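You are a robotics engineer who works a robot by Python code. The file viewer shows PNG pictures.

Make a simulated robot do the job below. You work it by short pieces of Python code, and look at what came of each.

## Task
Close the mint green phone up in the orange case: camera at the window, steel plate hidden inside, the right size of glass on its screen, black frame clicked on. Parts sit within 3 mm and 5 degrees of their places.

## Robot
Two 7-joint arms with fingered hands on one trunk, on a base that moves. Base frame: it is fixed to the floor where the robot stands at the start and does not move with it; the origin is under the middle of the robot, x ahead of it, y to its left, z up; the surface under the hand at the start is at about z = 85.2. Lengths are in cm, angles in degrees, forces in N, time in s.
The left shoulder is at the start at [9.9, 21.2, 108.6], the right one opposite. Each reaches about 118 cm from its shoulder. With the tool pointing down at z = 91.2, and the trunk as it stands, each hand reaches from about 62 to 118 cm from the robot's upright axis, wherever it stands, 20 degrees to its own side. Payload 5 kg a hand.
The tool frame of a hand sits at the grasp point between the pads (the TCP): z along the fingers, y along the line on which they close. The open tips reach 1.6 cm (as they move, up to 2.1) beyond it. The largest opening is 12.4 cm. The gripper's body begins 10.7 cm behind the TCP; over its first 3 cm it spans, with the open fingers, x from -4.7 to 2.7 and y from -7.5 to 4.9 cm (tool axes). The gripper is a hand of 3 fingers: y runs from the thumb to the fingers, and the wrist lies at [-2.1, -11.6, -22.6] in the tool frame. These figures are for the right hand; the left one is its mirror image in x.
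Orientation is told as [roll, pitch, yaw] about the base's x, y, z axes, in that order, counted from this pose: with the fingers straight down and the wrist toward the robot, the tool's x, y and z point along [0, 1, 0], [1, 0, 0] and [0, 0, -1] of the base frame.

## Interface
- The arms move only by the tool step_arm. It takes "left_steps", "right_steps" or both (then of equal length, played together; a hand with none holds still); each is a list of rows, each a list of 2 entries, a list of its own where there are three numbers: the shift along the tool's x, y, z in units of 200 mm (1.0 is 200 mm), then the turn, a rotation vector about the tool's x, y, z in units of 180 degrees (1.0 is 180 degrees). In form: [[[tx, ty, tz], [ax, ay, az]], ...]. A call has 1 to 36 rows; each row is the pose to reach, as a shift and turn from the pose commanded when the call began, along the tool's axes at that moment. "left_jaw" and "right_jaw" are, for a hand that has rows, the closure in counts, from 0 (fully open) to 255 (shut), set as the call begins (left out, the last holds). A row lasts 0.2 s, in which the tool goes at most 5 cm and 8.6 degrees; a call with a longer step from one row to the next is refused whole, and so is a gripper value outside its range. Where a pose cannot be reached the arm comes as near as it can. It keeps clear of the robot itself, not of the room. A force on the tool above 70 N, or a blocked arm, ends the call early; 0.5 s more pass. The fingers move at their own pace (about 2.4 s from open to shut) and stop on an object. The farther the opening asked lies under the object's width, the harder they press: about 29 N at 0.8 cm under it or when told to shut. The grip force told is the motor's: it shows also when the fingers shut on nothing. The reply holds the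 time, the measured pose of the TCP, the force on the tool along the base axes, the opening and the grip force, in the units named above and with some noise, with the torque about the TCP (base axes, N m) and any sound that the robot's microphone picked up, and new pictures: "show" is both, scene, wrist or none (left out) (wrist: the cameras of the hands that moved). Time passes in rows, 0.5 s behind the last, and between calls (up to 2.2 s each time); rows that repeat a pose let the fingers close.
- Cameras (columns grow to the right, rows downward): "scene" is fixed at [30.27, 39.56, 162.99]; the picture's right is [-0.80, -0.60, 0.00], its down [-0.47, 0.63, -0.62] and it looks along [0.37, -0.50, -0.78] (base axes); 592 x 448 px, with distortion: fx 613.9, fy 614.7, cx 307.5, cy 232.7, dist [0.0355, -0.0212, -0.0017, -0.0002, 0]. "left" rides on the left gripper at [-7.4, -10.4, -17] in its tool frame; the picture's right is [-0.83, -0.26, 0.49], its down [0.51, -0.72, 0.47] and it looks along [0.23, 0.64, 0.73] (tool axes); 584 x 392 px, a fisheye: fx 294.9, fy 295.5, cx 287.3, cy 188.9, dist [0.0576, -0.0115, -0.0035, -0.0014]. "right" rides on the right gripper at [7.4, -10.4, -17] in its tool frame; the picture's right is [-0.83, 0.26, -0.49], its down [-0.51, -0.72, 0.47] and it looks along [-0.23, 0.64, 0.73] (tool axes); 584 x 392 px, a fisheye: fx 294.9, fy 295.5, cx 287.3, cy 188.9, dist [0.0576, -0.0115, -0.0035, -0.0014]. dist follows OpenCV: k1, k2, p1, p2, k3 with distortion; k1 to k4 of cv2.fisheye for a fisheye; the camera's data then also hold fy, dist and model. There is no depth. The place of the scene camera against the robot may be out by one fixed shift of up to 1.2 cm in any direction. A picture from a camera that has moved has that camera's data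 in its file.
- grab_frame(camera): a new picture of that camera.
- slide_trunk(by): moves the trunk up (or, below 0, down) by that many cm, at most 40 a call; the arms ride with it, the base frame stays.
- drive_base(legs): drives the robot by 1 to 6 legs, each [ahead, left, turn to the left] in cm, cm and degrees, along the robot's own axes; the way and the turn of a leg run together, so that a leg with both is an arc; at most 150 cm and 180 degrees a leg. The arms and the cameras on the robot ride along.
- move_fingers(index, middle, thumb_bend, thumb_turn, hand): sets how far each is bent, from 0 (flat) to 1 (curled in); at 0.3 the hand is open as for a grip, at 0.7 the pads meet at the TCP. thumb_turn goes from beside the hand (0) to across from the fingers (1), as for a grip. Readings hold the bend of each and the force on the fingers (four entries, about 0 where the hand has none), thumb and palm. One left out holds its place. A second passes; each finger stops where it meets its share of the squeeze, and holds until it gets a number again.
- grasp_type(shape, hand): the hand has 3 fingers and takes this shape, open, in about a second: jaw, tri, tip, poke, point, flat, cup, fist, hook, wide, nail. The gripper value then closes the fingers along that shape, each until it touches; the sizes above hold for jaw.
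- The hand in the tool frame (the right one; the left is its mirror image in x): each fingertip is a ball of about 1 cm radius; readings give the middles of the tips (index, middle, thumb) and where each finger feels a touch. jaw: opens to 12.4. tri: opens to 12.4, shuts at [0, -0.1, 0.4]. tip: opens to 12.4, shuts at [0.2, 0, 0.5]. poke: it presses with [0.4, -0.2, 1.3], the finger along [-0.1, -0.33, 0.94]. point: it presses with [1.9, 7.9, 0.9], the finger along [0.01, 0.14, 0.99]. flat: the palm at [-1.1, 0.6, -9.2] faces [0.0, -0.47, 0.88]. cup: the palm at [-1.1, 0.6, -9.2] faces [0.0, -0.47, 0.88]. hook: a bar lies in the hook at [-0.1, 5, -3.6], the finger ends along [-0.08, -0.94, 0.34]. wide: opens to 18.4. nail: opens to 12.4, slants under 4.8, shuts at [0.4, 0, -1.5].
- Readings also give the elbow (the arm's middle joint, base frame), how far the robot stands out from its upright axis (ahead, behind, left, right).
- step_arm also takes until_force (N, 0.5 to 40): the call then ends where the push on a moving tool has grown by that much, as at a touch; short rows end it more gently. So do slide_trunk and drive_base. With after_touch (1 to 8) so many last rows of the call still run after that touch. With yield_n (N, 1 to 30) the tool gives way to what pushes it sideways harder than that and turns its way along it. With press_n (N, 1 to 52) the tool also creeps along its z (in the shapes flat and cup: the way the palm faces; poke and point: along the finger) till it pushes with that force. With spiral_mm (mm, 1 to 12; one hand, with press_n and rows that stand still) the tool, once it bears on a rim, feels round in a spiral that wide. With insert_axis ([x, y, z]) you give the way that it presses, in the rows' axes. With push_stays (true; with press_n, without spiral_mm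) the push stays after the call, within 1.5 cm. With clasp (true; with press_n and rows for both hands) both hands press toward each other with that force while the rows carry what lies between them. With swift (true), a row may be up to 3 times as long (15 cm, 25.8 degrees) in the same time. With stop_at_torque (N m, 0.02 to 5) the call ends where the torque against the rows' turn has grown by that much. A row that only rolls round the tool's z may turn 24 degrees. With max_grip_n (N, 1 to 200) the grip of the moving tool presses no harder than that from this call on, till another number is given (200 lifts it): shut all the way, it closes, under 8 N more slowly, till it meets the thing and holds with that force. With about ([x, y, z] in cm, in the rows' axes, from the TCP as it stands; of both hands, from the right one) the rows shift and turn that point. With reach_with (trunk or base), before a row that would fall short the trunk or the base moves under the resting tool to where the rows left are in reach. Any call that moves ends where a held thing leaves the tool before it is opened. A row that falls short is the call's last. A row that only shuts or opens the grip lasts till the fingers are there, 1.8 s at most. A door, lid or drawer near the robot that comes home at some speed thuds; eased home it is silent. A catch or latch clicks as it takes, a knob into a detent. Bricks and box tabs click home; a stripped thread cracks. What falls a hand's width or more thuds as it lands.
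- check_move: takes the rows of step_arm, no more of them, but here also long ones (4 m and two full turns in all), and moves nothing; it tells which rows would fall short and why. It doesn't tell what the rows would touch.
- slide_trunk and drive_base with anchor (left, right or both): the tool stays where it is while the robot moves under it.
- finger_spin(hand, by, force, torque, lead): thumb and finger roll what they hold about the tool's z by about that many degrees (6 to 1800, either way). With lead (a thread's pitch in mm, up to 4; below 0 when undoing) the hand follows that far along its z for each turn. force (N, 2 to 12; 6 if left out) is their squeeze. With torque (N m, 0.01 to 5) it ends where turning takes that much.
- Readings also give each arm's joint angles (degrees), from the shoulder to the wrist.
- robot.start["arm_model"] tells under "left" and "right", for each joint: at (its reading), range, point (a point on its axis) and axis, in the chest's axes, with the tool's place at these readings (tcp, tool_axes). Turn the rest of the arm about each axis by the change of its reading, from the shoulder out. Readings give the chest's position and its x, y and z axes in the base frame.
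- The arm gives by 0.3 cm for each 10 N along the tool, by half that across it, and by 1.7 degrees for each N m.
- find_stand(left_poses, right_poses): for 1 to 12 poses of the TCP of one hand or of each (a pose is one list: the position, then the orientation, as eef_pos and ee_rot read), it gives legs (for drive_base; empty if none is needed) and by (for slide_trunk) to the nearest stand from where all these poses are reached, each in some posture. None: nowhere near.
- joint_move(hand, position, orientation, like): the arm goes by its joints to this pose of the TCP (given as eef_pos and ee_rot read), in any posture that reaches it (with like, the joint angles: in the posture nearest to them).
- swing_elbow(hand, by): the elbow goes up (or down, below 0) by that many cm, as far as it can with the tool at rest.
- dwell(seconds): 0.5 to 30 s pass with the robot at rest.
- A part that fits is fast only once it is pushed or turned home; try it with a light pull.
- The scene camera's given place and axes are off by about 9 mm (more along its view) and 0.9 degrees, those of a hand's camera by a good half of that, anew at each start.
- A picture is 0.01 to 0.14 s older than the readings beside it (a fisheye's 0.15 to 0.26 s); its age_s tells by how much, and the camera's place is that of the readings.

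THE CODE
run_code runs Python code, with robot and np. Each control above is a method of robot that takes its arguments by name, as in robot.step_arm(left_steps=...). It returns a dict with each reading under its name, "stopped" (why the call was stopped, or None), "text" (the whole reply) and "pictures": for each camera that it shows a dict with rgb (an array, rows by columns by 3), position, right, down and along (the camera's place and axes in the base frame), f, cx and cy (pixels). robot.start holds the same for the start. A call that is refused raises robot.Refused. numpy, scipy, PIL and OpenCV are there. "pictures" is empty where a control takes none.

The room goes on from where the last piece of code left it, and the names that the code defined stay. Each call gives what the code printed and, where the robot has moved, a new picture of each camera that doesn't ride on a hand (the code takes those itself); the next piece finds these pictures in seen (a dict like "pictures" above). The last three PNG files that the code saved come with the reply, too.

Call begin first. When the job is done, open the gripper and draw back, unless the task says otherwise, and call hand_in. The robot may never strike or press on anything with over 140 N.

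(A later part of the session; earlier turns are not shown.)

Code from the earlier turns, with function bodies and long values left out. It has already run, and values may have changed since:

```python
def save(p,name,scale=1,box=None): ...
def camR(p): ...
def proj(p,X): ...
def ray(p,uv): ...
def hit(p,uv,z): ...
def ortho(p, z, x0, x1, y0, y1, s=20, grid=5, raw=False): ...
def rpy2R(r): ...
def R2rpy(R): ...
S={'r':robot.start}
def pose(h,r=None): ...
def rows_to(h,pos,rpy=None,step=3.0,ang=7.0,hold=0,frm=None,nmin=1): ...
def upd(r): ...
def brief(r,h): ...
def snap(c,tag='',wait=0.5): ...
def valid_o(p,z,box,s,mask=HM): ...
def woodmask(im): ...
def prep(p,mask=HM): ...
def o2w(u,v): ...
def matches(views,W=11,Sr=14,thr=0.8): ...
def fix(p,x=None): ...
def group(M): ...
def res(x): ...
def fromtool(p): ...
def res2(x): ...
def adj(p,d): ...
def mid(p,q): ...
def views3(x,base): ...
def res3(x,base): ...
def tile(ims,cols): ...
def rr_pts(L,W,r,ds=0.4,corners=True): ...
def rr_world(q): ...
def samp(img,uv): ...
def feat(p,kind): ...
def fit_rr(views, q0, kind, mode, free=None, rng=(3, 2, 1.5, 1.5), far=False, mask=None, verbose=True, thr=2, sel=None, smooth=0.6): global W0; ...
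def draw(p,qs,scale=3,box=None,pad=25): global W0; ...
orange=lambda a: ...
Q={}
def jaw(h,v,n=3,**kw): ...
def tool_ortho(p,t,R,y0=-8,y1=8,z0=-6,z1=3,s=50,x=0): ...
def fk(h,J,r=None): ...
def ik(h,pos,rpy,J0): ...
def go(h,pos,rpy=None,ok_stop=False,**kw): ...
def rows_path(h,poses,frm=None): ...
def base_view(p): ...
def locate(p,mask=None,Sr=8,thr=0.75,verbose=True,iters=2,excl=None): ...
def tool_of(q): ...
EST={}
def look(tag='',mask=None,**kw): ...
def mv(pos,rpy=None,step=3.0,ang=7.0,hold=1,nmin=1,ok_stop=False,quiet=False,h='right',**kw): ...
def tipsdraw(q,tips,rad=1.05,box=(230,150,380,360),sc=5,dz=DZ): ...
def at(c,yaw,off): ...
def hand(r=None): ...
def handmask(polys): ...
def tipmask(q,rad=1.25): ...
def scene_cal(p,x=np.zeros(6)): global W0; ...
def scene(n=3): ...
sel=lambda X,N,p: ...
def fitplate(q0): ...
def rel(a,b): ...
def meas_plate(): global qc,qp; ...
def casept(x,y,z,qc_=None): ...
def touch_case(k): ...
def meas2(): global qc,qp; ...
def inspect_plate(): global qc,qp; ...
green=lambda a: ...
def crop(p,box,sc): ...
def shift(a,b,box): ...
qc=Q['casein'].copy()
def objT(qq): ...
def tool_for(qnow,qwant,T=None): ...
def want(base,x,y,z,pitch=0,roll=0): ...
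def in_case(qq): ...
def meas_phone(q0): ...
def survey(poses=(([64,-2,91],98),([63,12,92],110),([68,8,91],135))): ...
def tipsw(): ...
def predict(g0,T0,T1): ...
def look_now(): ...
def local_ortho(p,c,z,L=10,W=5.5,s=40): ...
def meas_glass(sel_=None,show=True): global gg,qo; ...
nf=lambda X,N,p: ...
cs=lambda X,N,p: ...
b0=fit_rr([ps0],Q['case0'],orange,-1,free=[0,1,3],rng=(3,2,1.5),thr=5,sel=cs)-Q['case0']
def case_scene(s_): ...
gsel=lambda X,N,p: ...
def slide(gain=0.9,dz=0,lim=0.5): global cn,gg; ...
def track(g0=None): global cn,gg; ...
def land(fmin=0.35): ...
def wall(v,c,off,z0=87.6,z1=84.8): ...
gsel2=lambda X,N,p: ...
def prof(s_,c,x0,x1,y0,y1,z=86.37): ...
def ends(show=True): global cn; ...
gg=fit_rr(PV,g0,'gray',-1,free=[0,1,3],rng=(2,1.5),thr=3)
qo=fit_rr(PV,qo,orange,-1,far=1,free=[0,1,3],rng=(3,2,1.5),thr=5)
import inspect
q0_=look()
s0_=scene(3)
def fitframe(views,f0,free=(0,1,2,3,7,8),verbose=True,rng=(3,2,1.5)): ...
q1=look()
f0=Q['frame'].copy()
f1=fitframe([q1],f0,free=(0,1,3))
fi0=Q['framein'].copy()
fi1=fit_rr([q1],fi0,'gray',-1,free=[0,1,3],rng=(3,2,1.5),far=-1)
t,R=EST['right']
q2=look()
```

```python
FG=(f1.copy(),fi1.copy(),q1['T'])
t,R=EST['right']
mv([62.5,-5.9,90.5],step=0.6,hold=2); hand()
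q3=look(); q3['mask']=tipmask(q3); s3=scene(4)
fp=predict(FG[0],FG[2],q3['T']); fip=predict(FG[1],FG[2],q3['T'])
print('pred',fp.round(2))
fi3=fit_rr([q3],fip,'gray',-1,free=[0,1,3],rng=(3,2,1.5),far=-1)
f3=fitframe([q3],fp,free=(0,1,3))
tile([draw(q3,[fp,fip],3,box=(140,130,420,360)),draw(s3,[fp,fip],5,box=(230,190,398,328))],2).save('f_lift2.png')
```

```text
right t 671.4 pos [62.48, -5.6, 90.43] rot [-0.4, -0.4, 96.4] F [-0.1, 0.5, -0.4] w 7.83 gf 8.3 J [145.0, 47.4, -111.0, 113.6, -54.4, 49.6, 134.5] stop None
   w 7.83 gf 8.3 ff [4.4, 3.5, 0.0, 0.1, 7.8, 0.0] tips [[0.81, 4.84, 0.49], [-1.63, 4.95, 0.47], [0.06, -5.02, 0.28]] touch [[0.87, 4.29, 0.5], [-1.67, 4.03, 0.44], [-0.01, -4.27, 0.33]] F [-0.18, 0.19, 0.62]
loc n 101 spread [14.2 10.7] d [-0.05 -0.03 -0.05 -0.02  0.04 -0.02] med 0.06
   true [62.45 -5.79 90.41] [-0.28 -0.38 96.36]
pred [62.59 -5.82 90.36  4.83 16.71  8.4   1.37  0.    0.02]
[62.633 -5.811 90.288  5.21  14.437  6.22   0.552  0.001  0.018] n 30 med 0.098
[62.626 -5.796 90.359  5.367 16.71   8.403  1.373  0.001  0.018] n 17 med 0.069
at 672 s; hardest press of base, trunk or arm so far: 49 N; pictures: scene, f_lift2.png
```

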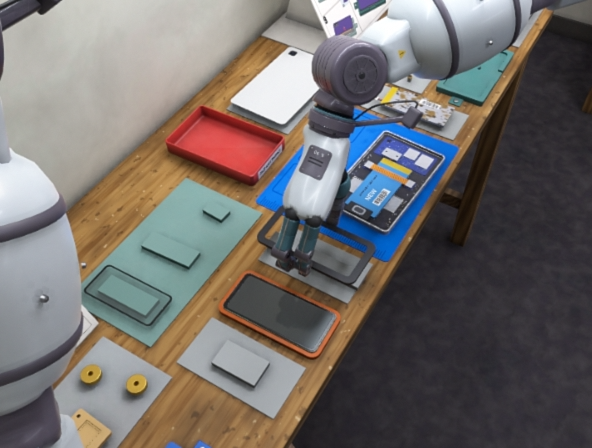

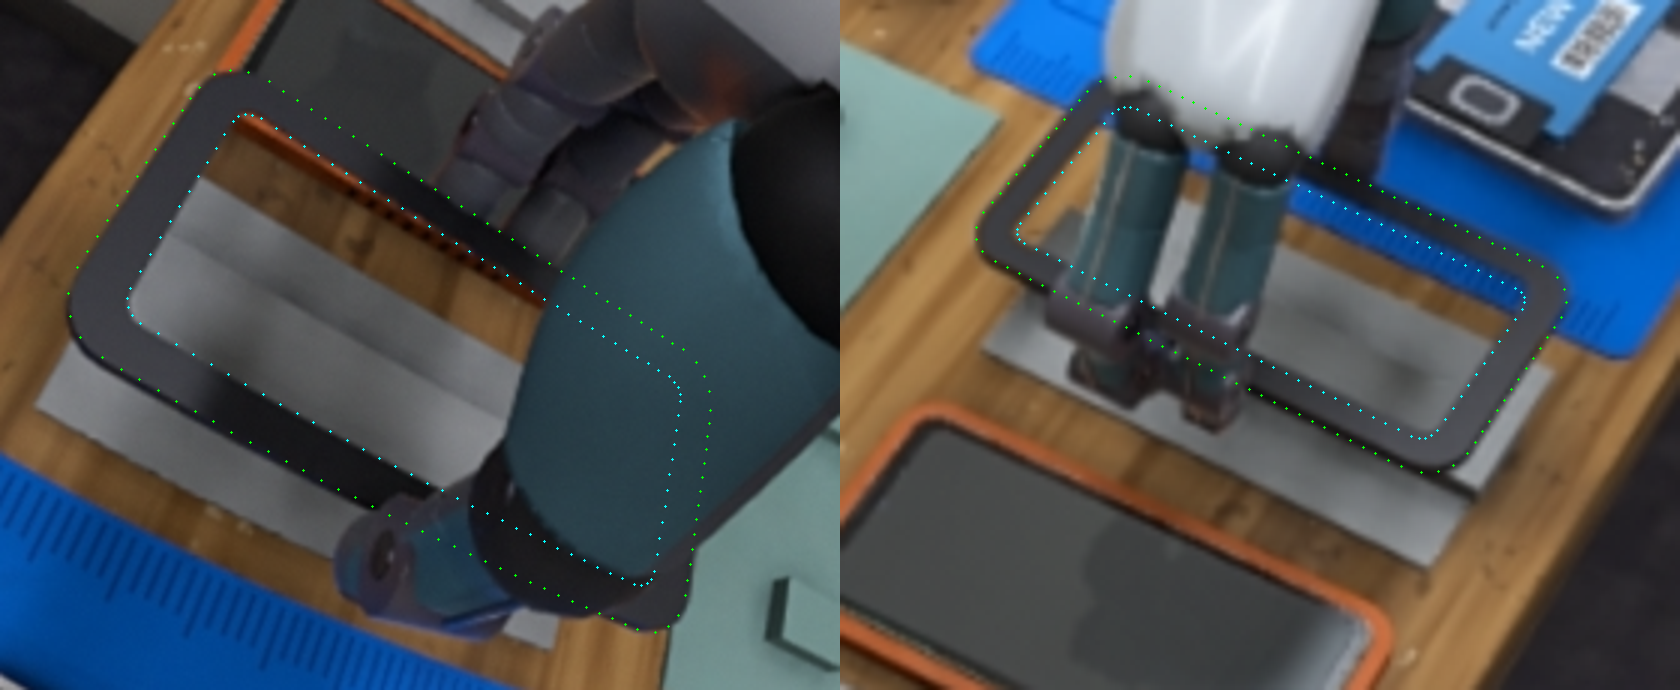

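```python
fcur=fi3.copy(); fcur[:2]=(fi3[:2]+f3[:2])/2; fcur[3]=(fi3[3]+f3[3])/2; fcur[2]=f3[2]; fcur[4:7]=f3[4:7]
fw=fcur.copy(); fw[:4]=[61.40,4.80,90.4,7.3]; fw[7:9]=0
p,r=tool_for(fcur,fw); print(p,r)
T3=q3['T']
mv(p,r,step=1.8,hold=1); 
mv(p-[0,0,2.0],r,step=0.7,hold=2); hand()
q4=look(); q4['mask']=tipmask(q4); s4=scene(4)
fp=predict(fcur,T3,q4['T']); fip=fp.copy(); fip[2]-=0.07; fip[4:7]=fi3[4:7]
print('pred',fp.round(2))
fi4=fit_rr([q4],fip,'gray',-1,free=[0,1,3],rng=(3,2,1.5),far=-1)
tile([draw(q4,[fp,fip,qo],3,box=(140,130,420,360)),draw(s4,[fp,fip,qo],5,box=(200,225,368,363))],2).save('f_over1.png')
```

```text
[61.2174676   4.80657597 90.45028028] [-0.30176757 -0.38334544 98.36933533]
right t 673.8 pos [61.25, 4.78, 90.51] rot [0.0, -0.6, 98.5] F [0.0, -0.3, -0.1] w 7.83 gf 8.2 J [145.0, 35.7, -110.2, 111.9, -55.2, 44.3, 141.5] stop None
right t 674.8 pos [61.24, 4.8, 88.51] rot [0.0, -0.6, 98.5] F [-0.3, 0.1, 1.0] w 7.83 gf 8.0 J [143.8, 35.2, -111.8, 112.0, -56.2, 42.3, 140.9] stop None
   w 7.83 gf 8.0 ff [4.5, 3.1, 0.1, 0.0, 7.7, 0.0] tips [[0.81, 4.84, 0.49], [-1.63, 4.95, 0.47], [0.06, -5.02, 0.28]] touch [[0.88, 4.15, 0.51], [-1.61, 4.15, 0.53], [0.02, -4.25, 0.42]] F [0.25, 0.19, -0.54]
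loc n 56 spread [16.8  7.8] d [-0.08 -0.04 -0.1   0.02 -0.   -0.05] med 0.08
   true [61.19  4.76 88.46] [-0.05 -0.69 98.47]
pred [61.37  4.75 88.41  7.4  16.71  8.4   1.37  0.31  0.26]
[61.342  4.75  88.338  7.123 14.437  6.22   0.552  0.306  0.26 ] n 14 med 0.091
at 675 s; hardest press of base, trunk or arm so far: 49 N; pictures: scene, f_over1.png
```

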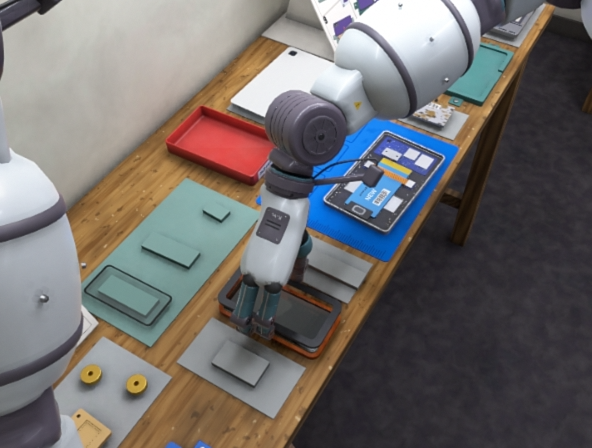

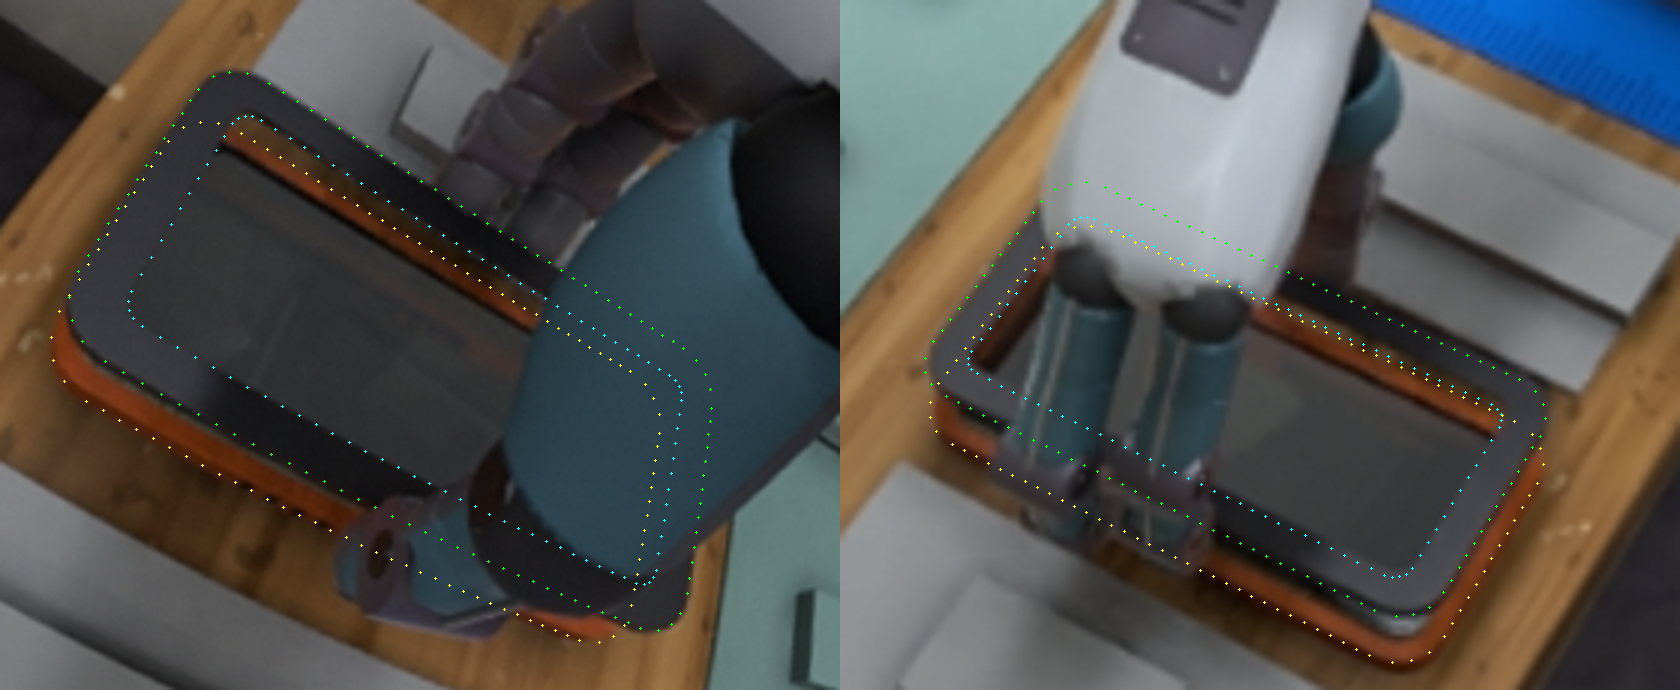

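```python
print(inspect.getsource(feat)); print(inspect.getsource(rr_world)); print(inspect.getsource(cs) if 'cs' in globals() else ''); print(b0); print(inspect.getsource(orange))
print('case scene',case_scene(s0_).round(2))
tile([crop(s0_,(210,205,390,370),5),crop(s4,(210,205,390,370),5)],2).save('f_over2.png')
crop(q4,(140,130,420,360),5).save('f_over3.png')
```

```text
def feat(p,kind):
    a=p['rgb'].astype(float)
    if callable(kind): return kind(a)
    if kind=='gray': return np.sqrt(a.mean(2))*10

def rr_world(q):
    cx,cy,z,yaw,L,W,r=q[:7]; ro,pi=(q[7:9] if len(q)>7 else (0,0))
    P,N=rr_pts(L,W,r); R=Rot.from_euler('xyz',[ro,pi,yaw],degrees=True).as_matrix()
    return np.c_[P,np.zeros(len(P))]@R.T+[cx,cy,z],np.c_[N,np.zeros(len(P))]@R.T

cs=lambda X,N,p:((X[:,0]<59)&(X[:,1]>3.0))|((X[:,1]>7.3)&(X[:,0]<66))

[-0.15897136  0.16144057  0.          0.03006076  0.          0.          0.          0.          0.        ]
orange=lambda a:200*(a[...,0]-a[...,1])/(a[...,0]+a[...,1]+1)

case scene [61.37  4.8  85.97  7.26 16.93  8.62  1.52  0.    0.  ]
at 675 s; hardest press of base, trunk or arm so far: 49 N; pictures: f_over2.png, f_over3.png
```

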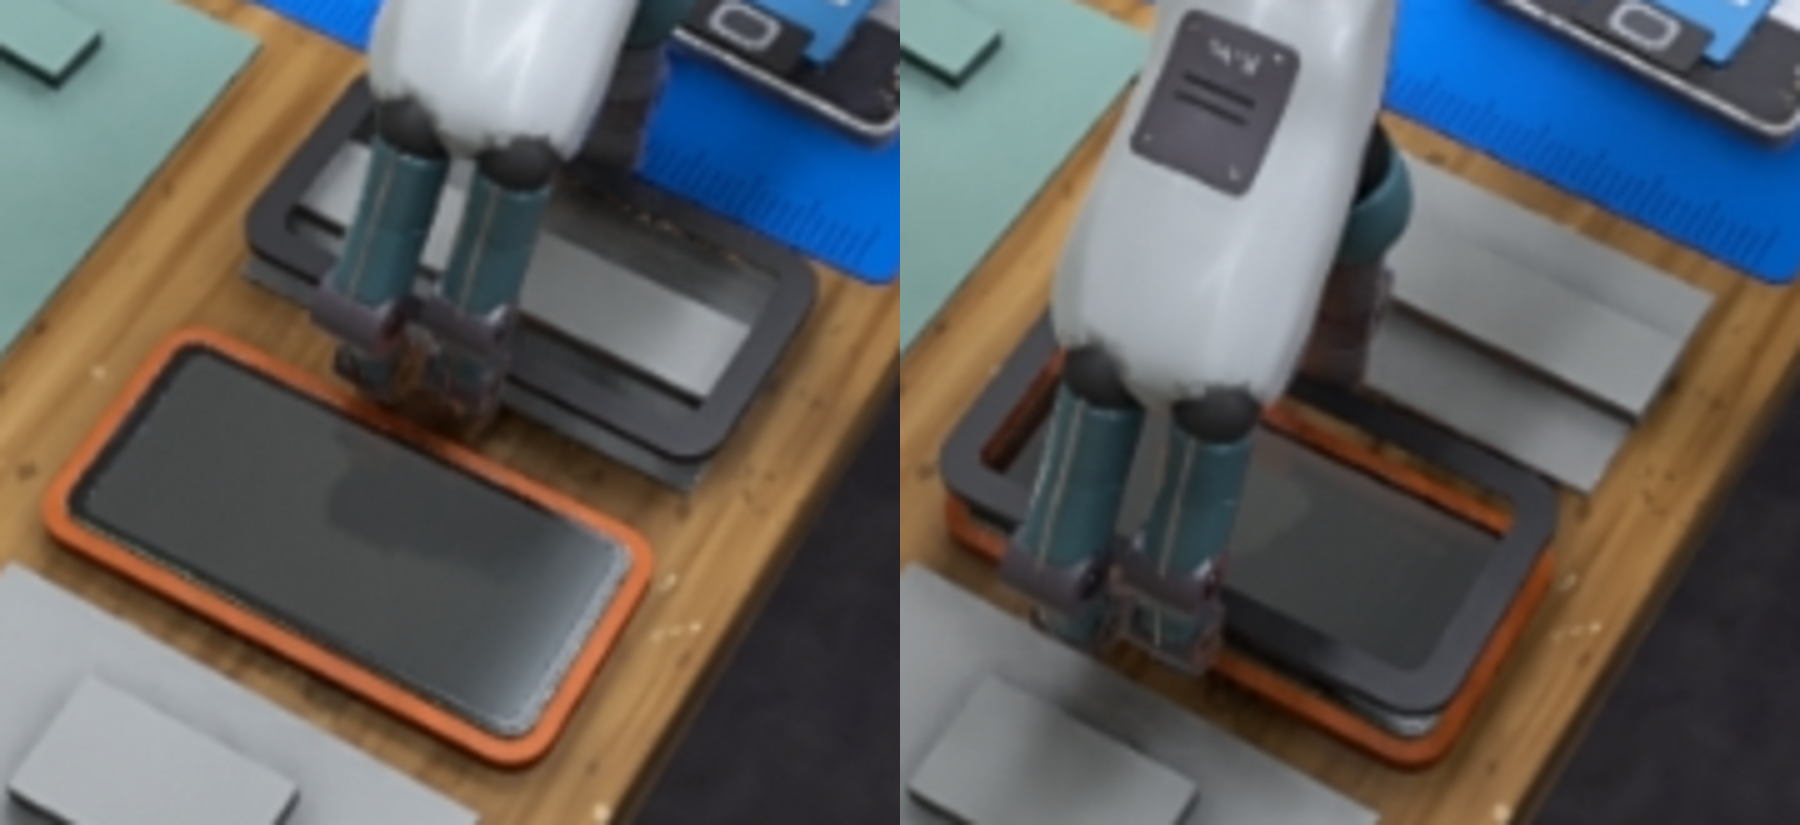

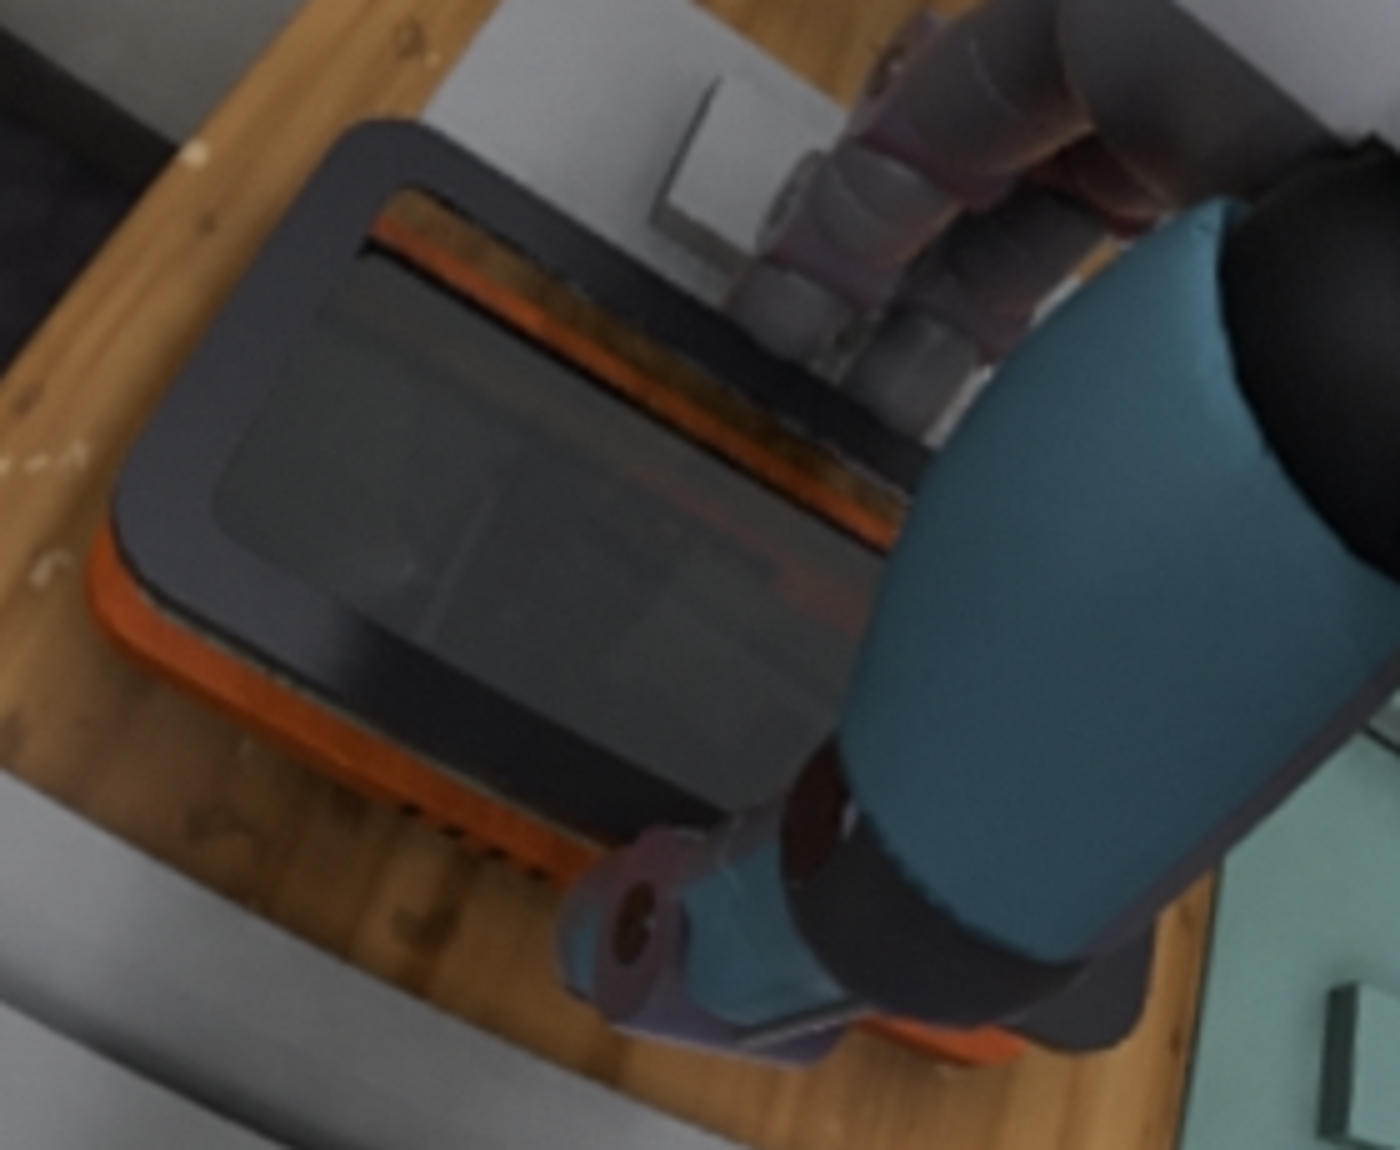

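```python
def frame_now(q,prev,Tprev):
    fp=predict(prev,Tprev,q['T']); fip=fp.copy(); fip[2]-=0.07; fip[4:7]=fi3[4:7]
    fo=fitframe([q],fp,free=(0,1,3),rng=(2,1.5),verbose=False)
    return fp,fo,fip
fw=fcur.copy(); fw[:4]=[61.39,4.80,87.15,7.28]; fw[7:9]=0
p,r=tool_for(fcur,fw,T3); print(p.round(2),r.round(2))
mv(p,r,step=0.45,hold=2); hand()
q5=look(); q5['mask']=tipmask(q5); s5=scene(4)
fp,fo,fip=frame_now(q5,fcur,T3); print('pred',fp.round(2),'\nfit ',fo.round(2))
tile([draw(q5,[fp,fip,qo],3,box=(140,130,420,360)),draw(s5,[fp+b0,fip+b0,qo+b0],5,box=(200,225,368,363))],2).save('f_over4.png')
crop(q5,(140,130,420,360),5).save('f_over5.png')
```

```text
[61.21  4.81 87.2 ] [-0.3  -0.38 98.35]
right t 676.4 pos [61.27, 4.89, 87.23] rot [-0.3, -0.2, 98.5] F [-0.3, 0.4, -0.2] w 7.83 gf 8.2 J [143.3, 34.8, -112.7, 112.0, -57.4, 41.4, 141.2] stop None
   w 7.83 gf 8.2 ff [4.5, 3.1, 0.0, 0.0, 7.8, 0.1] tips [[0.81, 4.84, 0.49], [-1.63, 4.95, 0.47], [0.06, -5.02, 0.28]] touch [[0.88, 4.2, 0.53], [-1.57, 4.18, 0.56], [0.04, -4.41, 0.39]] F [-0.44, 0.06, -0.1]
loc n 51 spread [15.3  7.8] d [-0.01 -0.04 -0.02  0.02  0.03 -0.03] med 0.05
   true [61.23  4.84 87.19] [-0.33 -0.26 98.45]
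pred [61.42  4.84 87.14  7.38 16.71  8.4   1.37 -0.12 -0.03] 
fit  [61.39  4.83 87.14  7.22 16.71  8.4   1.37 -0.12 -0.03]
at 677 s; hardest press of base, trunk or arm so far: 49 N; pictures: scene, f_over4.png, f_over5.png
```

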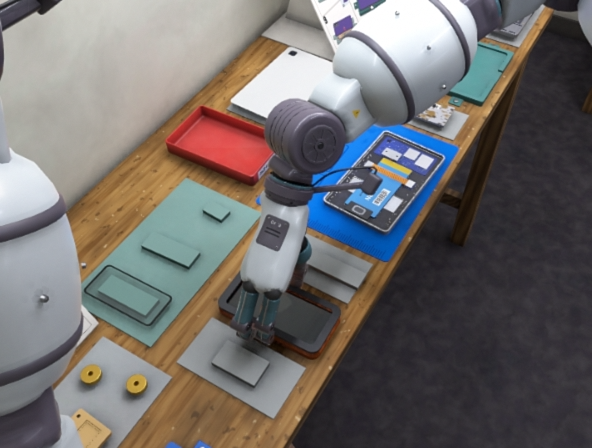

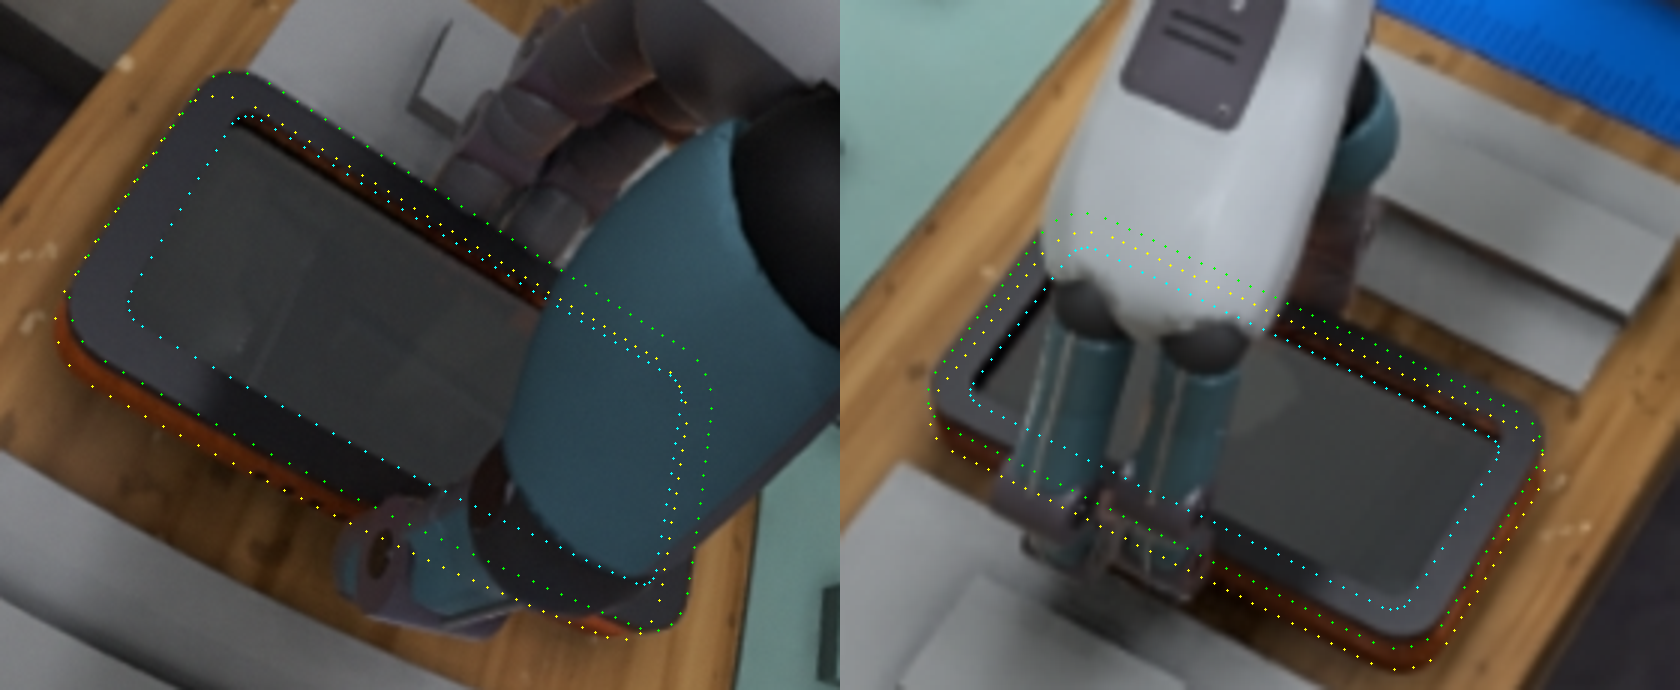

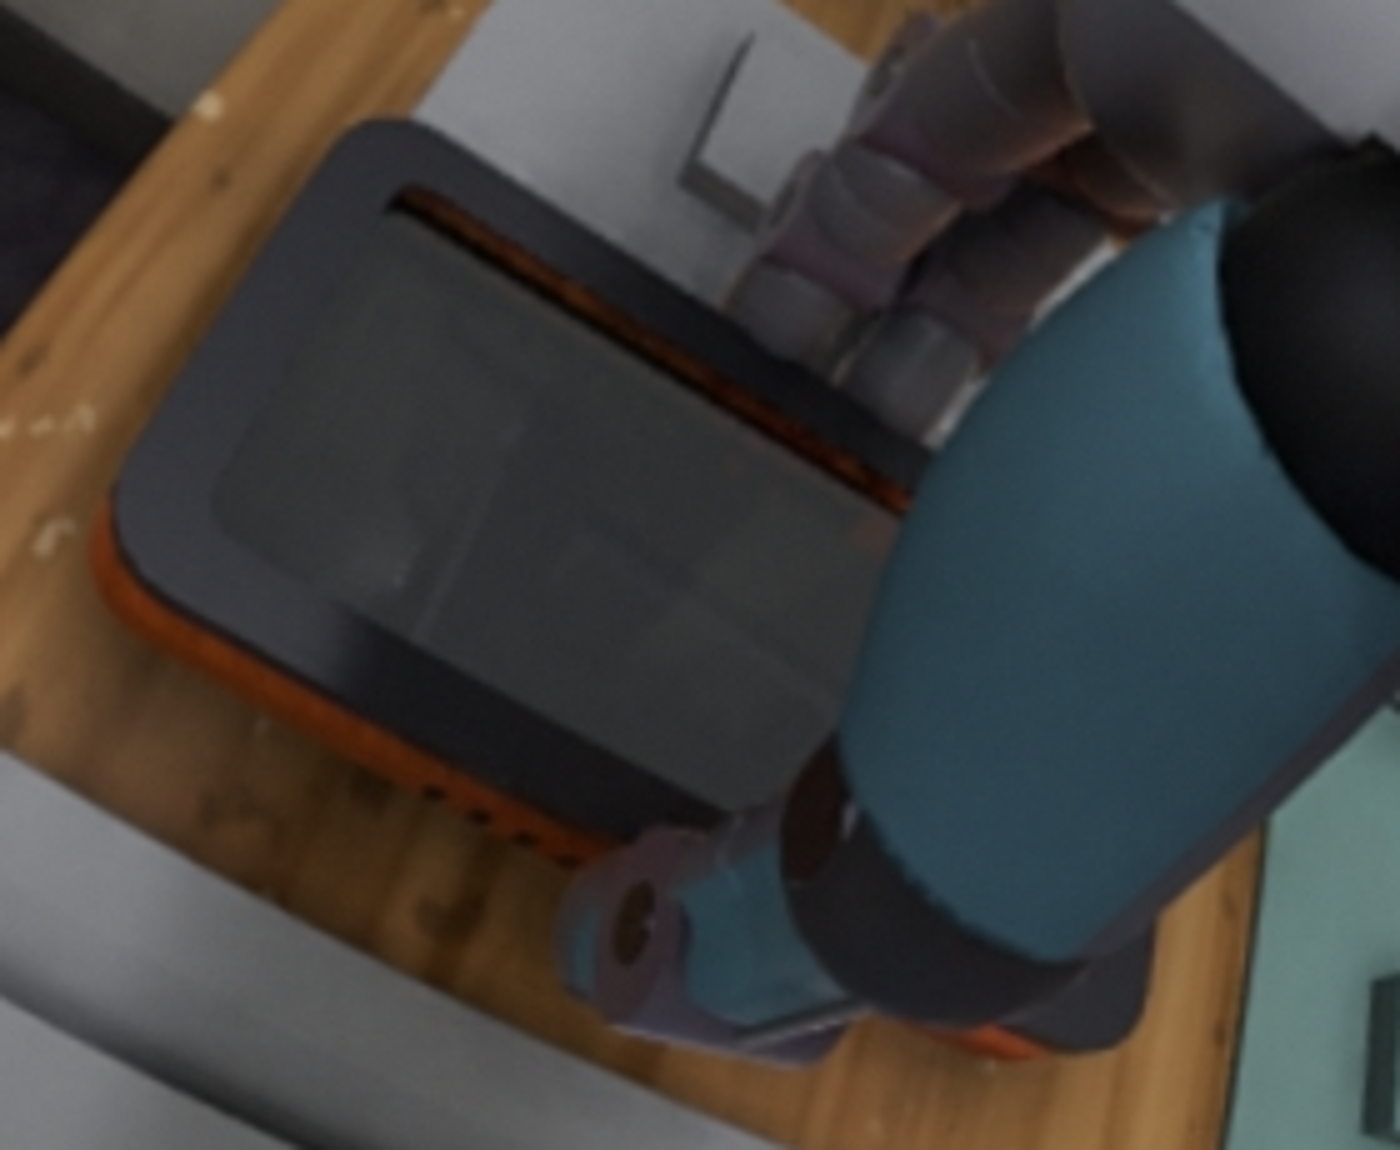

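```python
t,R=EST['right']
r_=mv(t+[0,-0.02,-0.4],step=0.08,hold=2,until_force=2.5,ok_stop=True); hand()
q6=look(); q6['mask']=tipmask(q6)
fp,fo,fip=frame_now(q6,fcur,T3); print('pred',fp.round(2),'\nfit ',fo.round(2))
r_=robot.dwell(seconds=0.6); upd(r_); hand()
crop(q6,(140,130,420,360),5).save('f_over6.png')
```

```text
right t 678.7 pos [61.3, 4.84, 86.94] rot [-0.4, -0.2, 98.5] F [0.1, -0.2, -0.7] w 7.83 gf 7.8 J [143.1, 34.8, -112.9, 112.2, -57.7, 41.1, 141.2] stop None
   w 7.83 gf 7.8 ff [4.5, 3.1, 0.1, 0.0, 7.8, 0.0] tips [[0.81, 4.84, 0.49], [-1.63, 4.95, 0.47], [0.06, -5.02, 0.28]] touch [[0.85, 4.22, 0.43], [-1.6, 4.09, 0.56], [-0.01, -4.3, 0.41]] F [0.18, 0.11, 0.32]
loc n 49 spread [12.6  8.3] d [-0.07 -0.05 -0.06  0.04  0.03 -0.08] med 0.07
   true [61.16  4.77 86.86] [-0.3  -0.26 98.43]
pred [61.34  4.76 86.81  7.36 16.71  8.4   1.37 -0.13  0.  ] 
fit  [61.31  4.76 86.81  7.2  16.71  8.4   1.37 -0.13  0.  ]
   w 7.83 gf 7.9 ff [4.5, 3.1, 0.0, 0.0, 7.7, 0.1] tips [[0.81, 4.84, 0.49], [-1.63, 4.95, 0.47], [0.06, -5.02, 0.28]] touch [[0.87, 4.11, 0.52], [-1.64, 4.14, 0.49], [0.02, -4.22, 0.42]] F [0.31, -0.28, -0.33]
at 680 s; hardest press of base, trunk or arm so far: 49 N; pictures: scene, f_over6.png
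```

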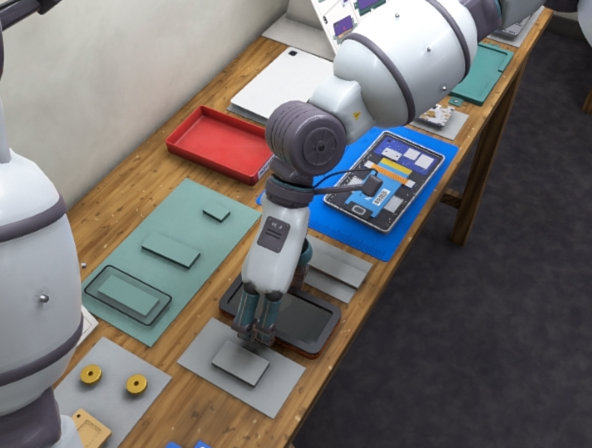

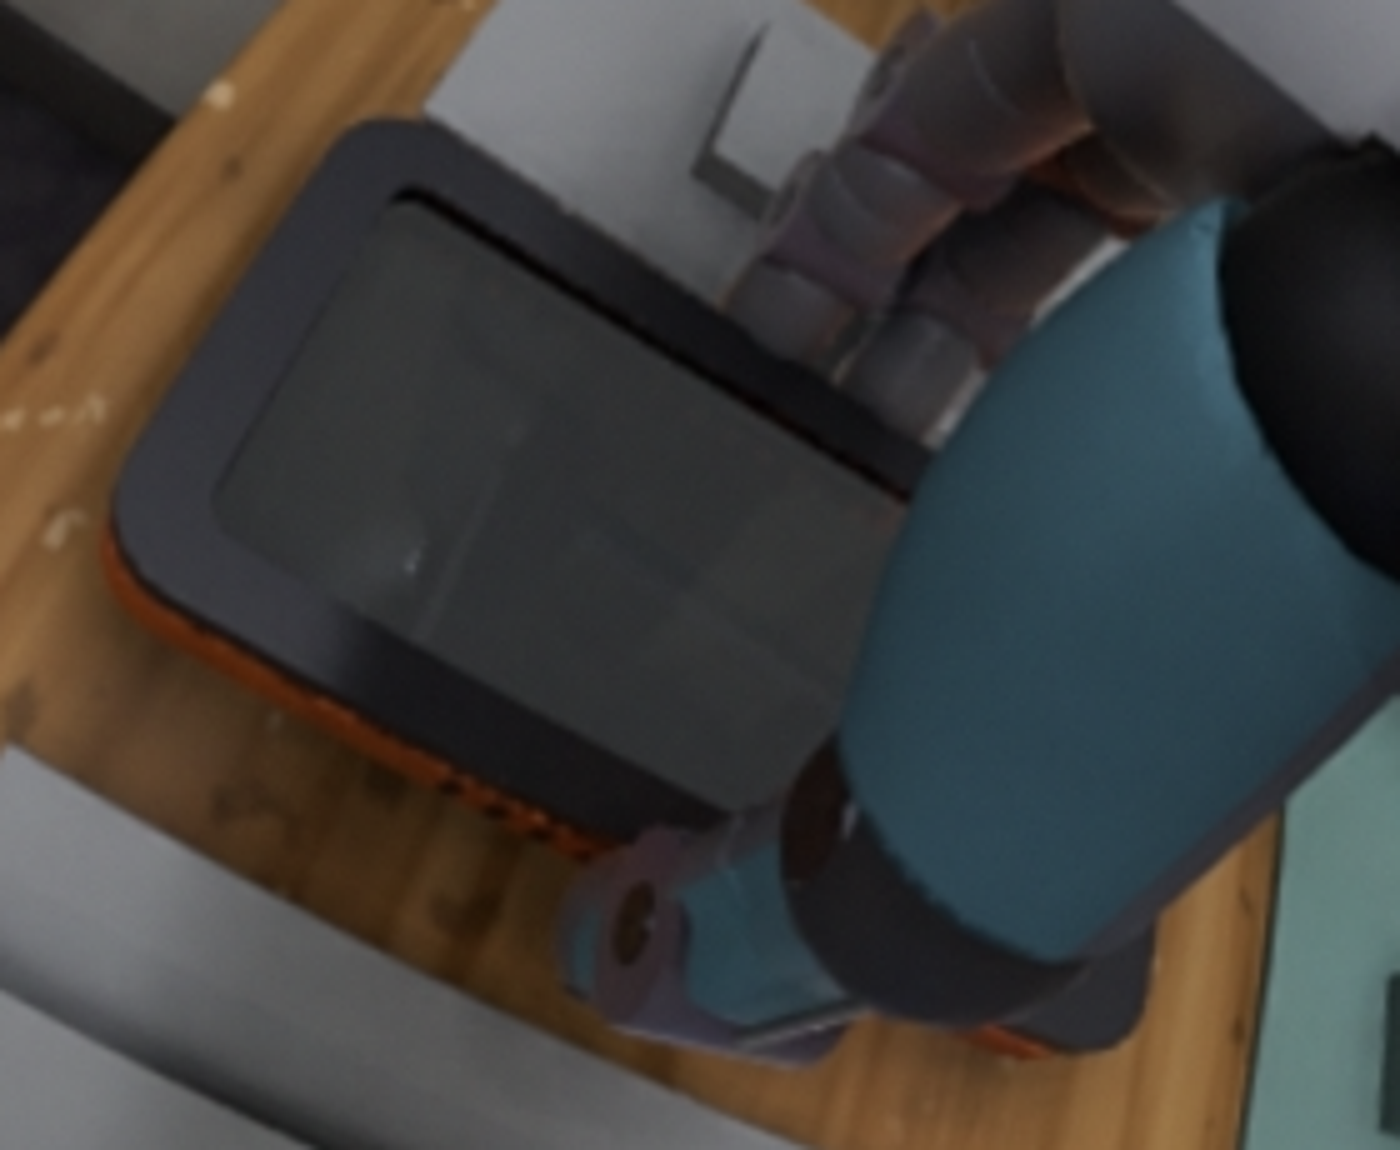

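```python
t,R=EST['right']
r_=mv(t+[0.06,0.03,-0.3],step=0.05,hold=2,until_force=2.5,ok_stop=True); hand()
q7=look(); q7['mask']=tipmask(q7)
fp,fo,fip=frame_now(q7,fcur,T3); print('pred',fp.round(2),'\nfit ',fo.round(2))
r_=robot.dwell(seconds=0.6); upd(r_); hand(); tipsw()
tile([crop(q7,(140,130,420,360),4),crop(scene(4),(210,225,370,370),6)],2).save('f_over7.png')
```

```text
right t 681.8 pos [61.33, 4.99, 86.7] rot [-0.2, -0.4, 98.4] F [-0.2, -0.6, 2.0] w 7.83 gf 7.7 J [142.8, 34.8, -112.9, 112.0, -57.8, 40.9, 141.1] stop None
   w 7.83 gf 7.7 ff [4.4, 3.3, 0.1, 0.0, 7.7, 0.2] tips [[0.81, 4.84, 0.49], [-1.63, 4.95, 0.47], [0.06, -5.02, 0.28]] touch [[0.89, 4.25, 0.48], [-1.64, 4.08, 0.45], [-0.05, -4.22, 0.33]] F [0.25, 0.04, 2.01]
loc n 47 spread [11.5  7.8] d [-0.05 -0.01 -0.08 -0.01 -0.03 -0.04] med 0.06
   true [61.24  4.84 86.65] [-0.28 -0.41 98.44]
pred [61.42  4.84 86.6   7.37 16.71  8.4   1.37  0.03  0.02] 
fit  [61.4   4.79 86.6   7.38 16.71  8.4   1.37  0.03  0.02]
   w 7.83 gf 7.7 ff [4.4, 3.2, 0.1, 0.1, 7.6, 0.1] tips [[0.81, 4.84, 0.49], [-1.63, 4.95, 0.47], [0.06, -5.02, 0.28]] touch [[0.92, 4.26, 0.46], [-1.62, 4.11, 0.49], [0.0, -4.3, 0.29]] F [-0.02, 0.12, 2.41]
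   0 [59.73  9.51 86.19] [59.7   8.92 86.22]
   1 [62.12  9.98 86.22] [62.24  9.15 86.2 ]
   2 [61.91 -0.13 86.33] [61.87  0.59 86.33]
at 683 s; hardest press of base, trunk or arm so far: 49 N; pictures: scene
```

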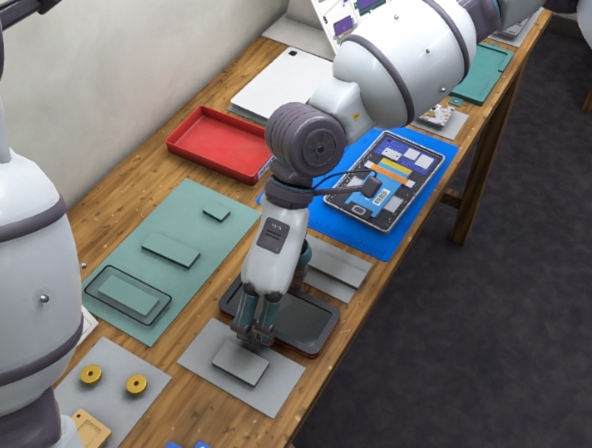

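```python
s7=scene(4)
crop(q7,(140,130,420,360),4).save('f_touch_h.png'); crop(s7,(210,225,370,370),6).save('f_touch_s.png')
print(S['r']['text'][:1500])
```

```text
time_s: 682.9
left_eef_pos: [84.98, 25.2, 121.74]
left_ee_rot: [-3.4, -11.3, 4.0]
left_force: [-0.2, -0.3, -0.3]
left_mean force: [-0.14, -0.07, -0.12]
left_moment: [0.0, 0.02, 0.0]
left_grip_width: 12.16
left_gripper_force: 0.0
left_shape: jaw
left_bend: [0.3, 0.3, 0.32, 0.97]
left_finger forces: [0.1, 0.1, 0.0, 0.0, 0.1, 0.0]
left_fingertips: [[-0.87, 7.09, 0.38], [1.47, 7.09, 0.57], [-0.01, -7.17, 0.21]]
left_joint angles: [112.8, 31.2, -25.8, 95.3, 40.3, -108.1, 30.8]
left_elbow: [51.13, 44.37, 104.58]
right_eef_pos: [61.32, 4.99, 86.69]
right_ee_rot: [-0.2, -0.4, 98.4]
right_force: [-0.6, 0.3, 2.9]
right_mean force: [-0.02, 0.12, 2.41]
right_moment: [0.05, 0.04, -0.02]
right_grip_width: 7.83
right_gripper_force: 7.7
right_shape: jaw
right_bend: [0.45, 0.45, 0.45, 0.99]
right_finger forces: [4.4, 3.2, 0.1, 0.1, 7.6, 0.1]
right_fingertips: [[0.81, 4.84, 0.49], [-1.63, 4.95, 0.47], [0.06, -5.02, 0.28]]
right_touch: [[0.92, 4.26, 0.46], [-1.62, 4.11, 0.49], [0.0, -4.3, 0.29]]
right_joint angles: [142.8, 34.8, -112.9, 112.0, -57.7, 40.9, 141.1]
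right_elbow: [49.26, -46.04, 121.45]
trunk travel left (down, up): [-29.2, 27.1]
robot x, y, heading: [-0.1, 0.03, -0.2]
stands out: [93.7, 29.5, 53.9, 54.5]
chest position: [8.01, -0.05, 111.46]
chest axes: [[0.8162, -0.0017, -0.5778], [0.0021, 1.0, 0.0], [0.5778, -0.0012, 0.8162]]
hardest press of base, trunk or arm so far: 49 N
stops so far: 2
at 683 s; hardest press of base, trunk or arm so far: 49 N; pictures: f_touch_h.png, f_touch_s.png
```

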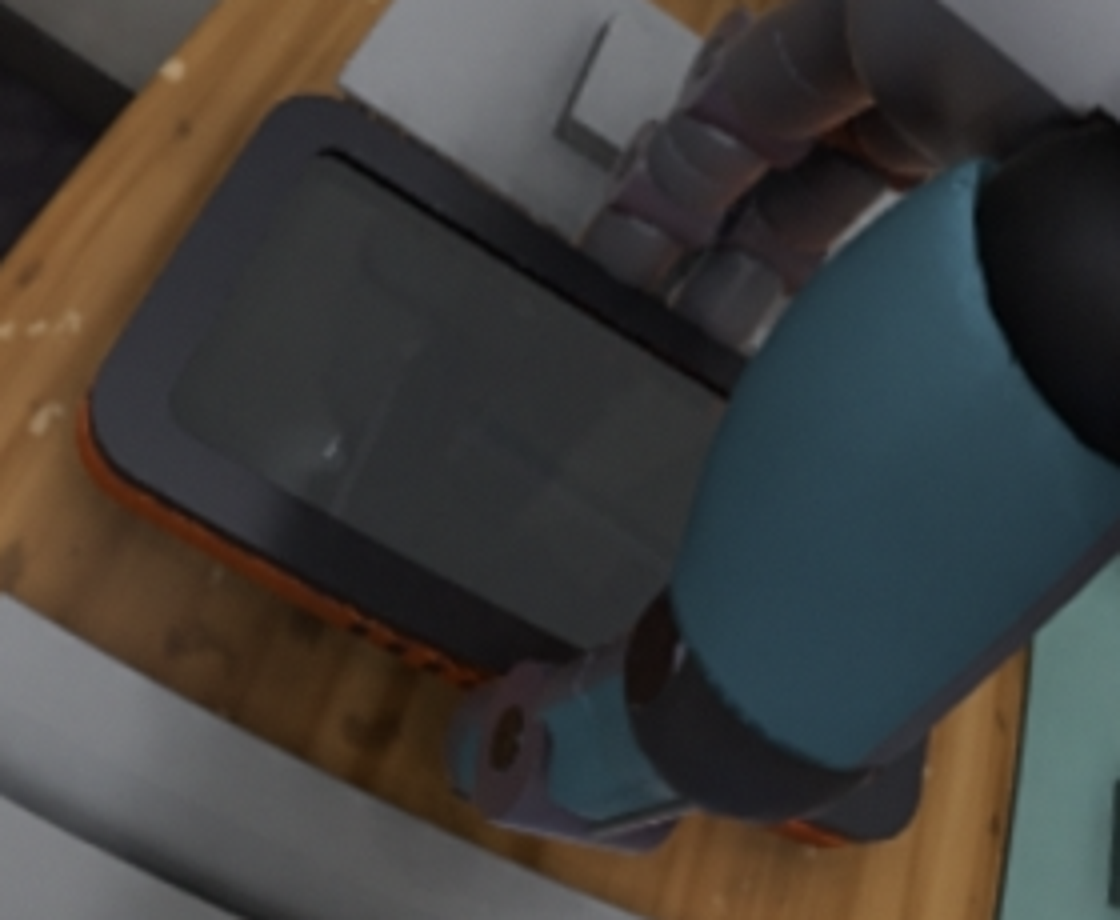

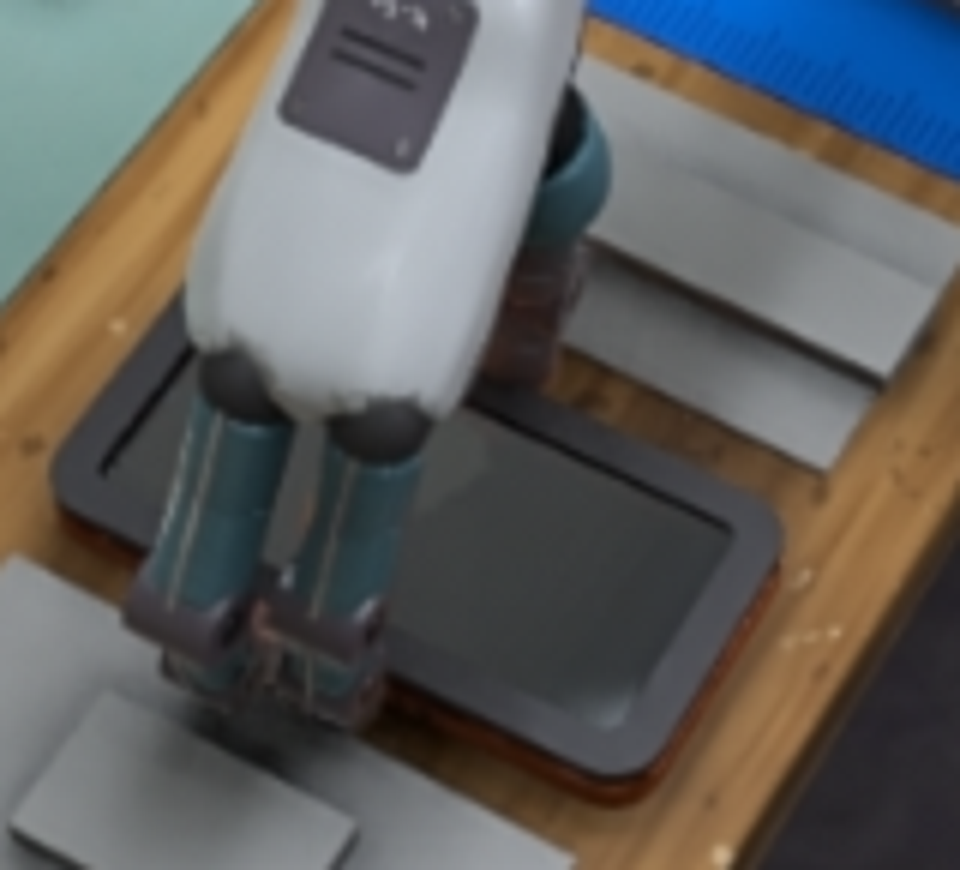

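```python
jaw('right',84,5); hand()
q8=look()
t,R=EST['right']
mv(t+[0,0,1.5],step=0.3,hold=1,until_force=4,ok_stop=True); hand()
q8=look()
t,R=EST['right']
mv(t+[0,0,4],step=1.5,hold=1); hand()
```

```text
w 8.23 gf 0.1 ff [4.1, 0.0, 0.1, 0.0, 0.0, 0.1] tips [[0.78, 4.96, 0.48], [-1.54, 5.08, 0.56], [0.09, -5.33, 0.31]] touch [[0.27, 5.43, 1.25], None, None] F [0.17, -1.0, 1.74]
loc n 47 spread [11.8  7.9] d [-0.07 -0.04 -0.06 -0.01 -0.01 -0.04] med 0.06
   true [61.23  4.76 86.62] [-0.29 -0.44 98.45]
right t 686.5 pos [61.26, 4.97, 88.17] rot [-0.3, -0.2, 98.5] F [0.8, -0.2, 0.2] w 8.16 gf 0.1 J [143.8, 34.9, -112.2, 112.1, -57.0, 42.0, 141.4] stop None
   w 8.16 gf 0.1 ff [0.0, 0.0, 0.0, 0.1, 0.0, 0.0] tips [[0.79, 5.21, 0.55], [-1.54, 5.08, 0.56], [0.09, -5.33, 0.31]] touch None F [0.8, -0.2, 0.2]
loc n 56 spread [17.3  7.8] d [-0.05 -0.04 -0.1  -0.02 -0.01 -0.01] med 0.06
   true [61.22  4.87 88.03] [-0.3  -0.24 98.47]
right t 687.9 pos [61.32, 4.91, 92.14] rot [-0.3, -0.2, 98.5] F [-0.6, -0.3, 0.3] w 8.15 gf 0.0 J [146.1, 35.4, -109.9, 111.7, -54.6, 45.0, 141.9] stop None
   w 8.15 gf 0.0 ff [0.0, 0.0, 0.0, 0.1, 0.0, 0.0] tips [[0.79, 5.21, 0.55], [-1.54, 5.08, 0.56], [0.09, -5.33, 0.31]] touch None F [-0.6, -0.3, 0.3]
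at 688 s; hardest press of base, trunk or arm so far: 49 N; pictures: scene
```

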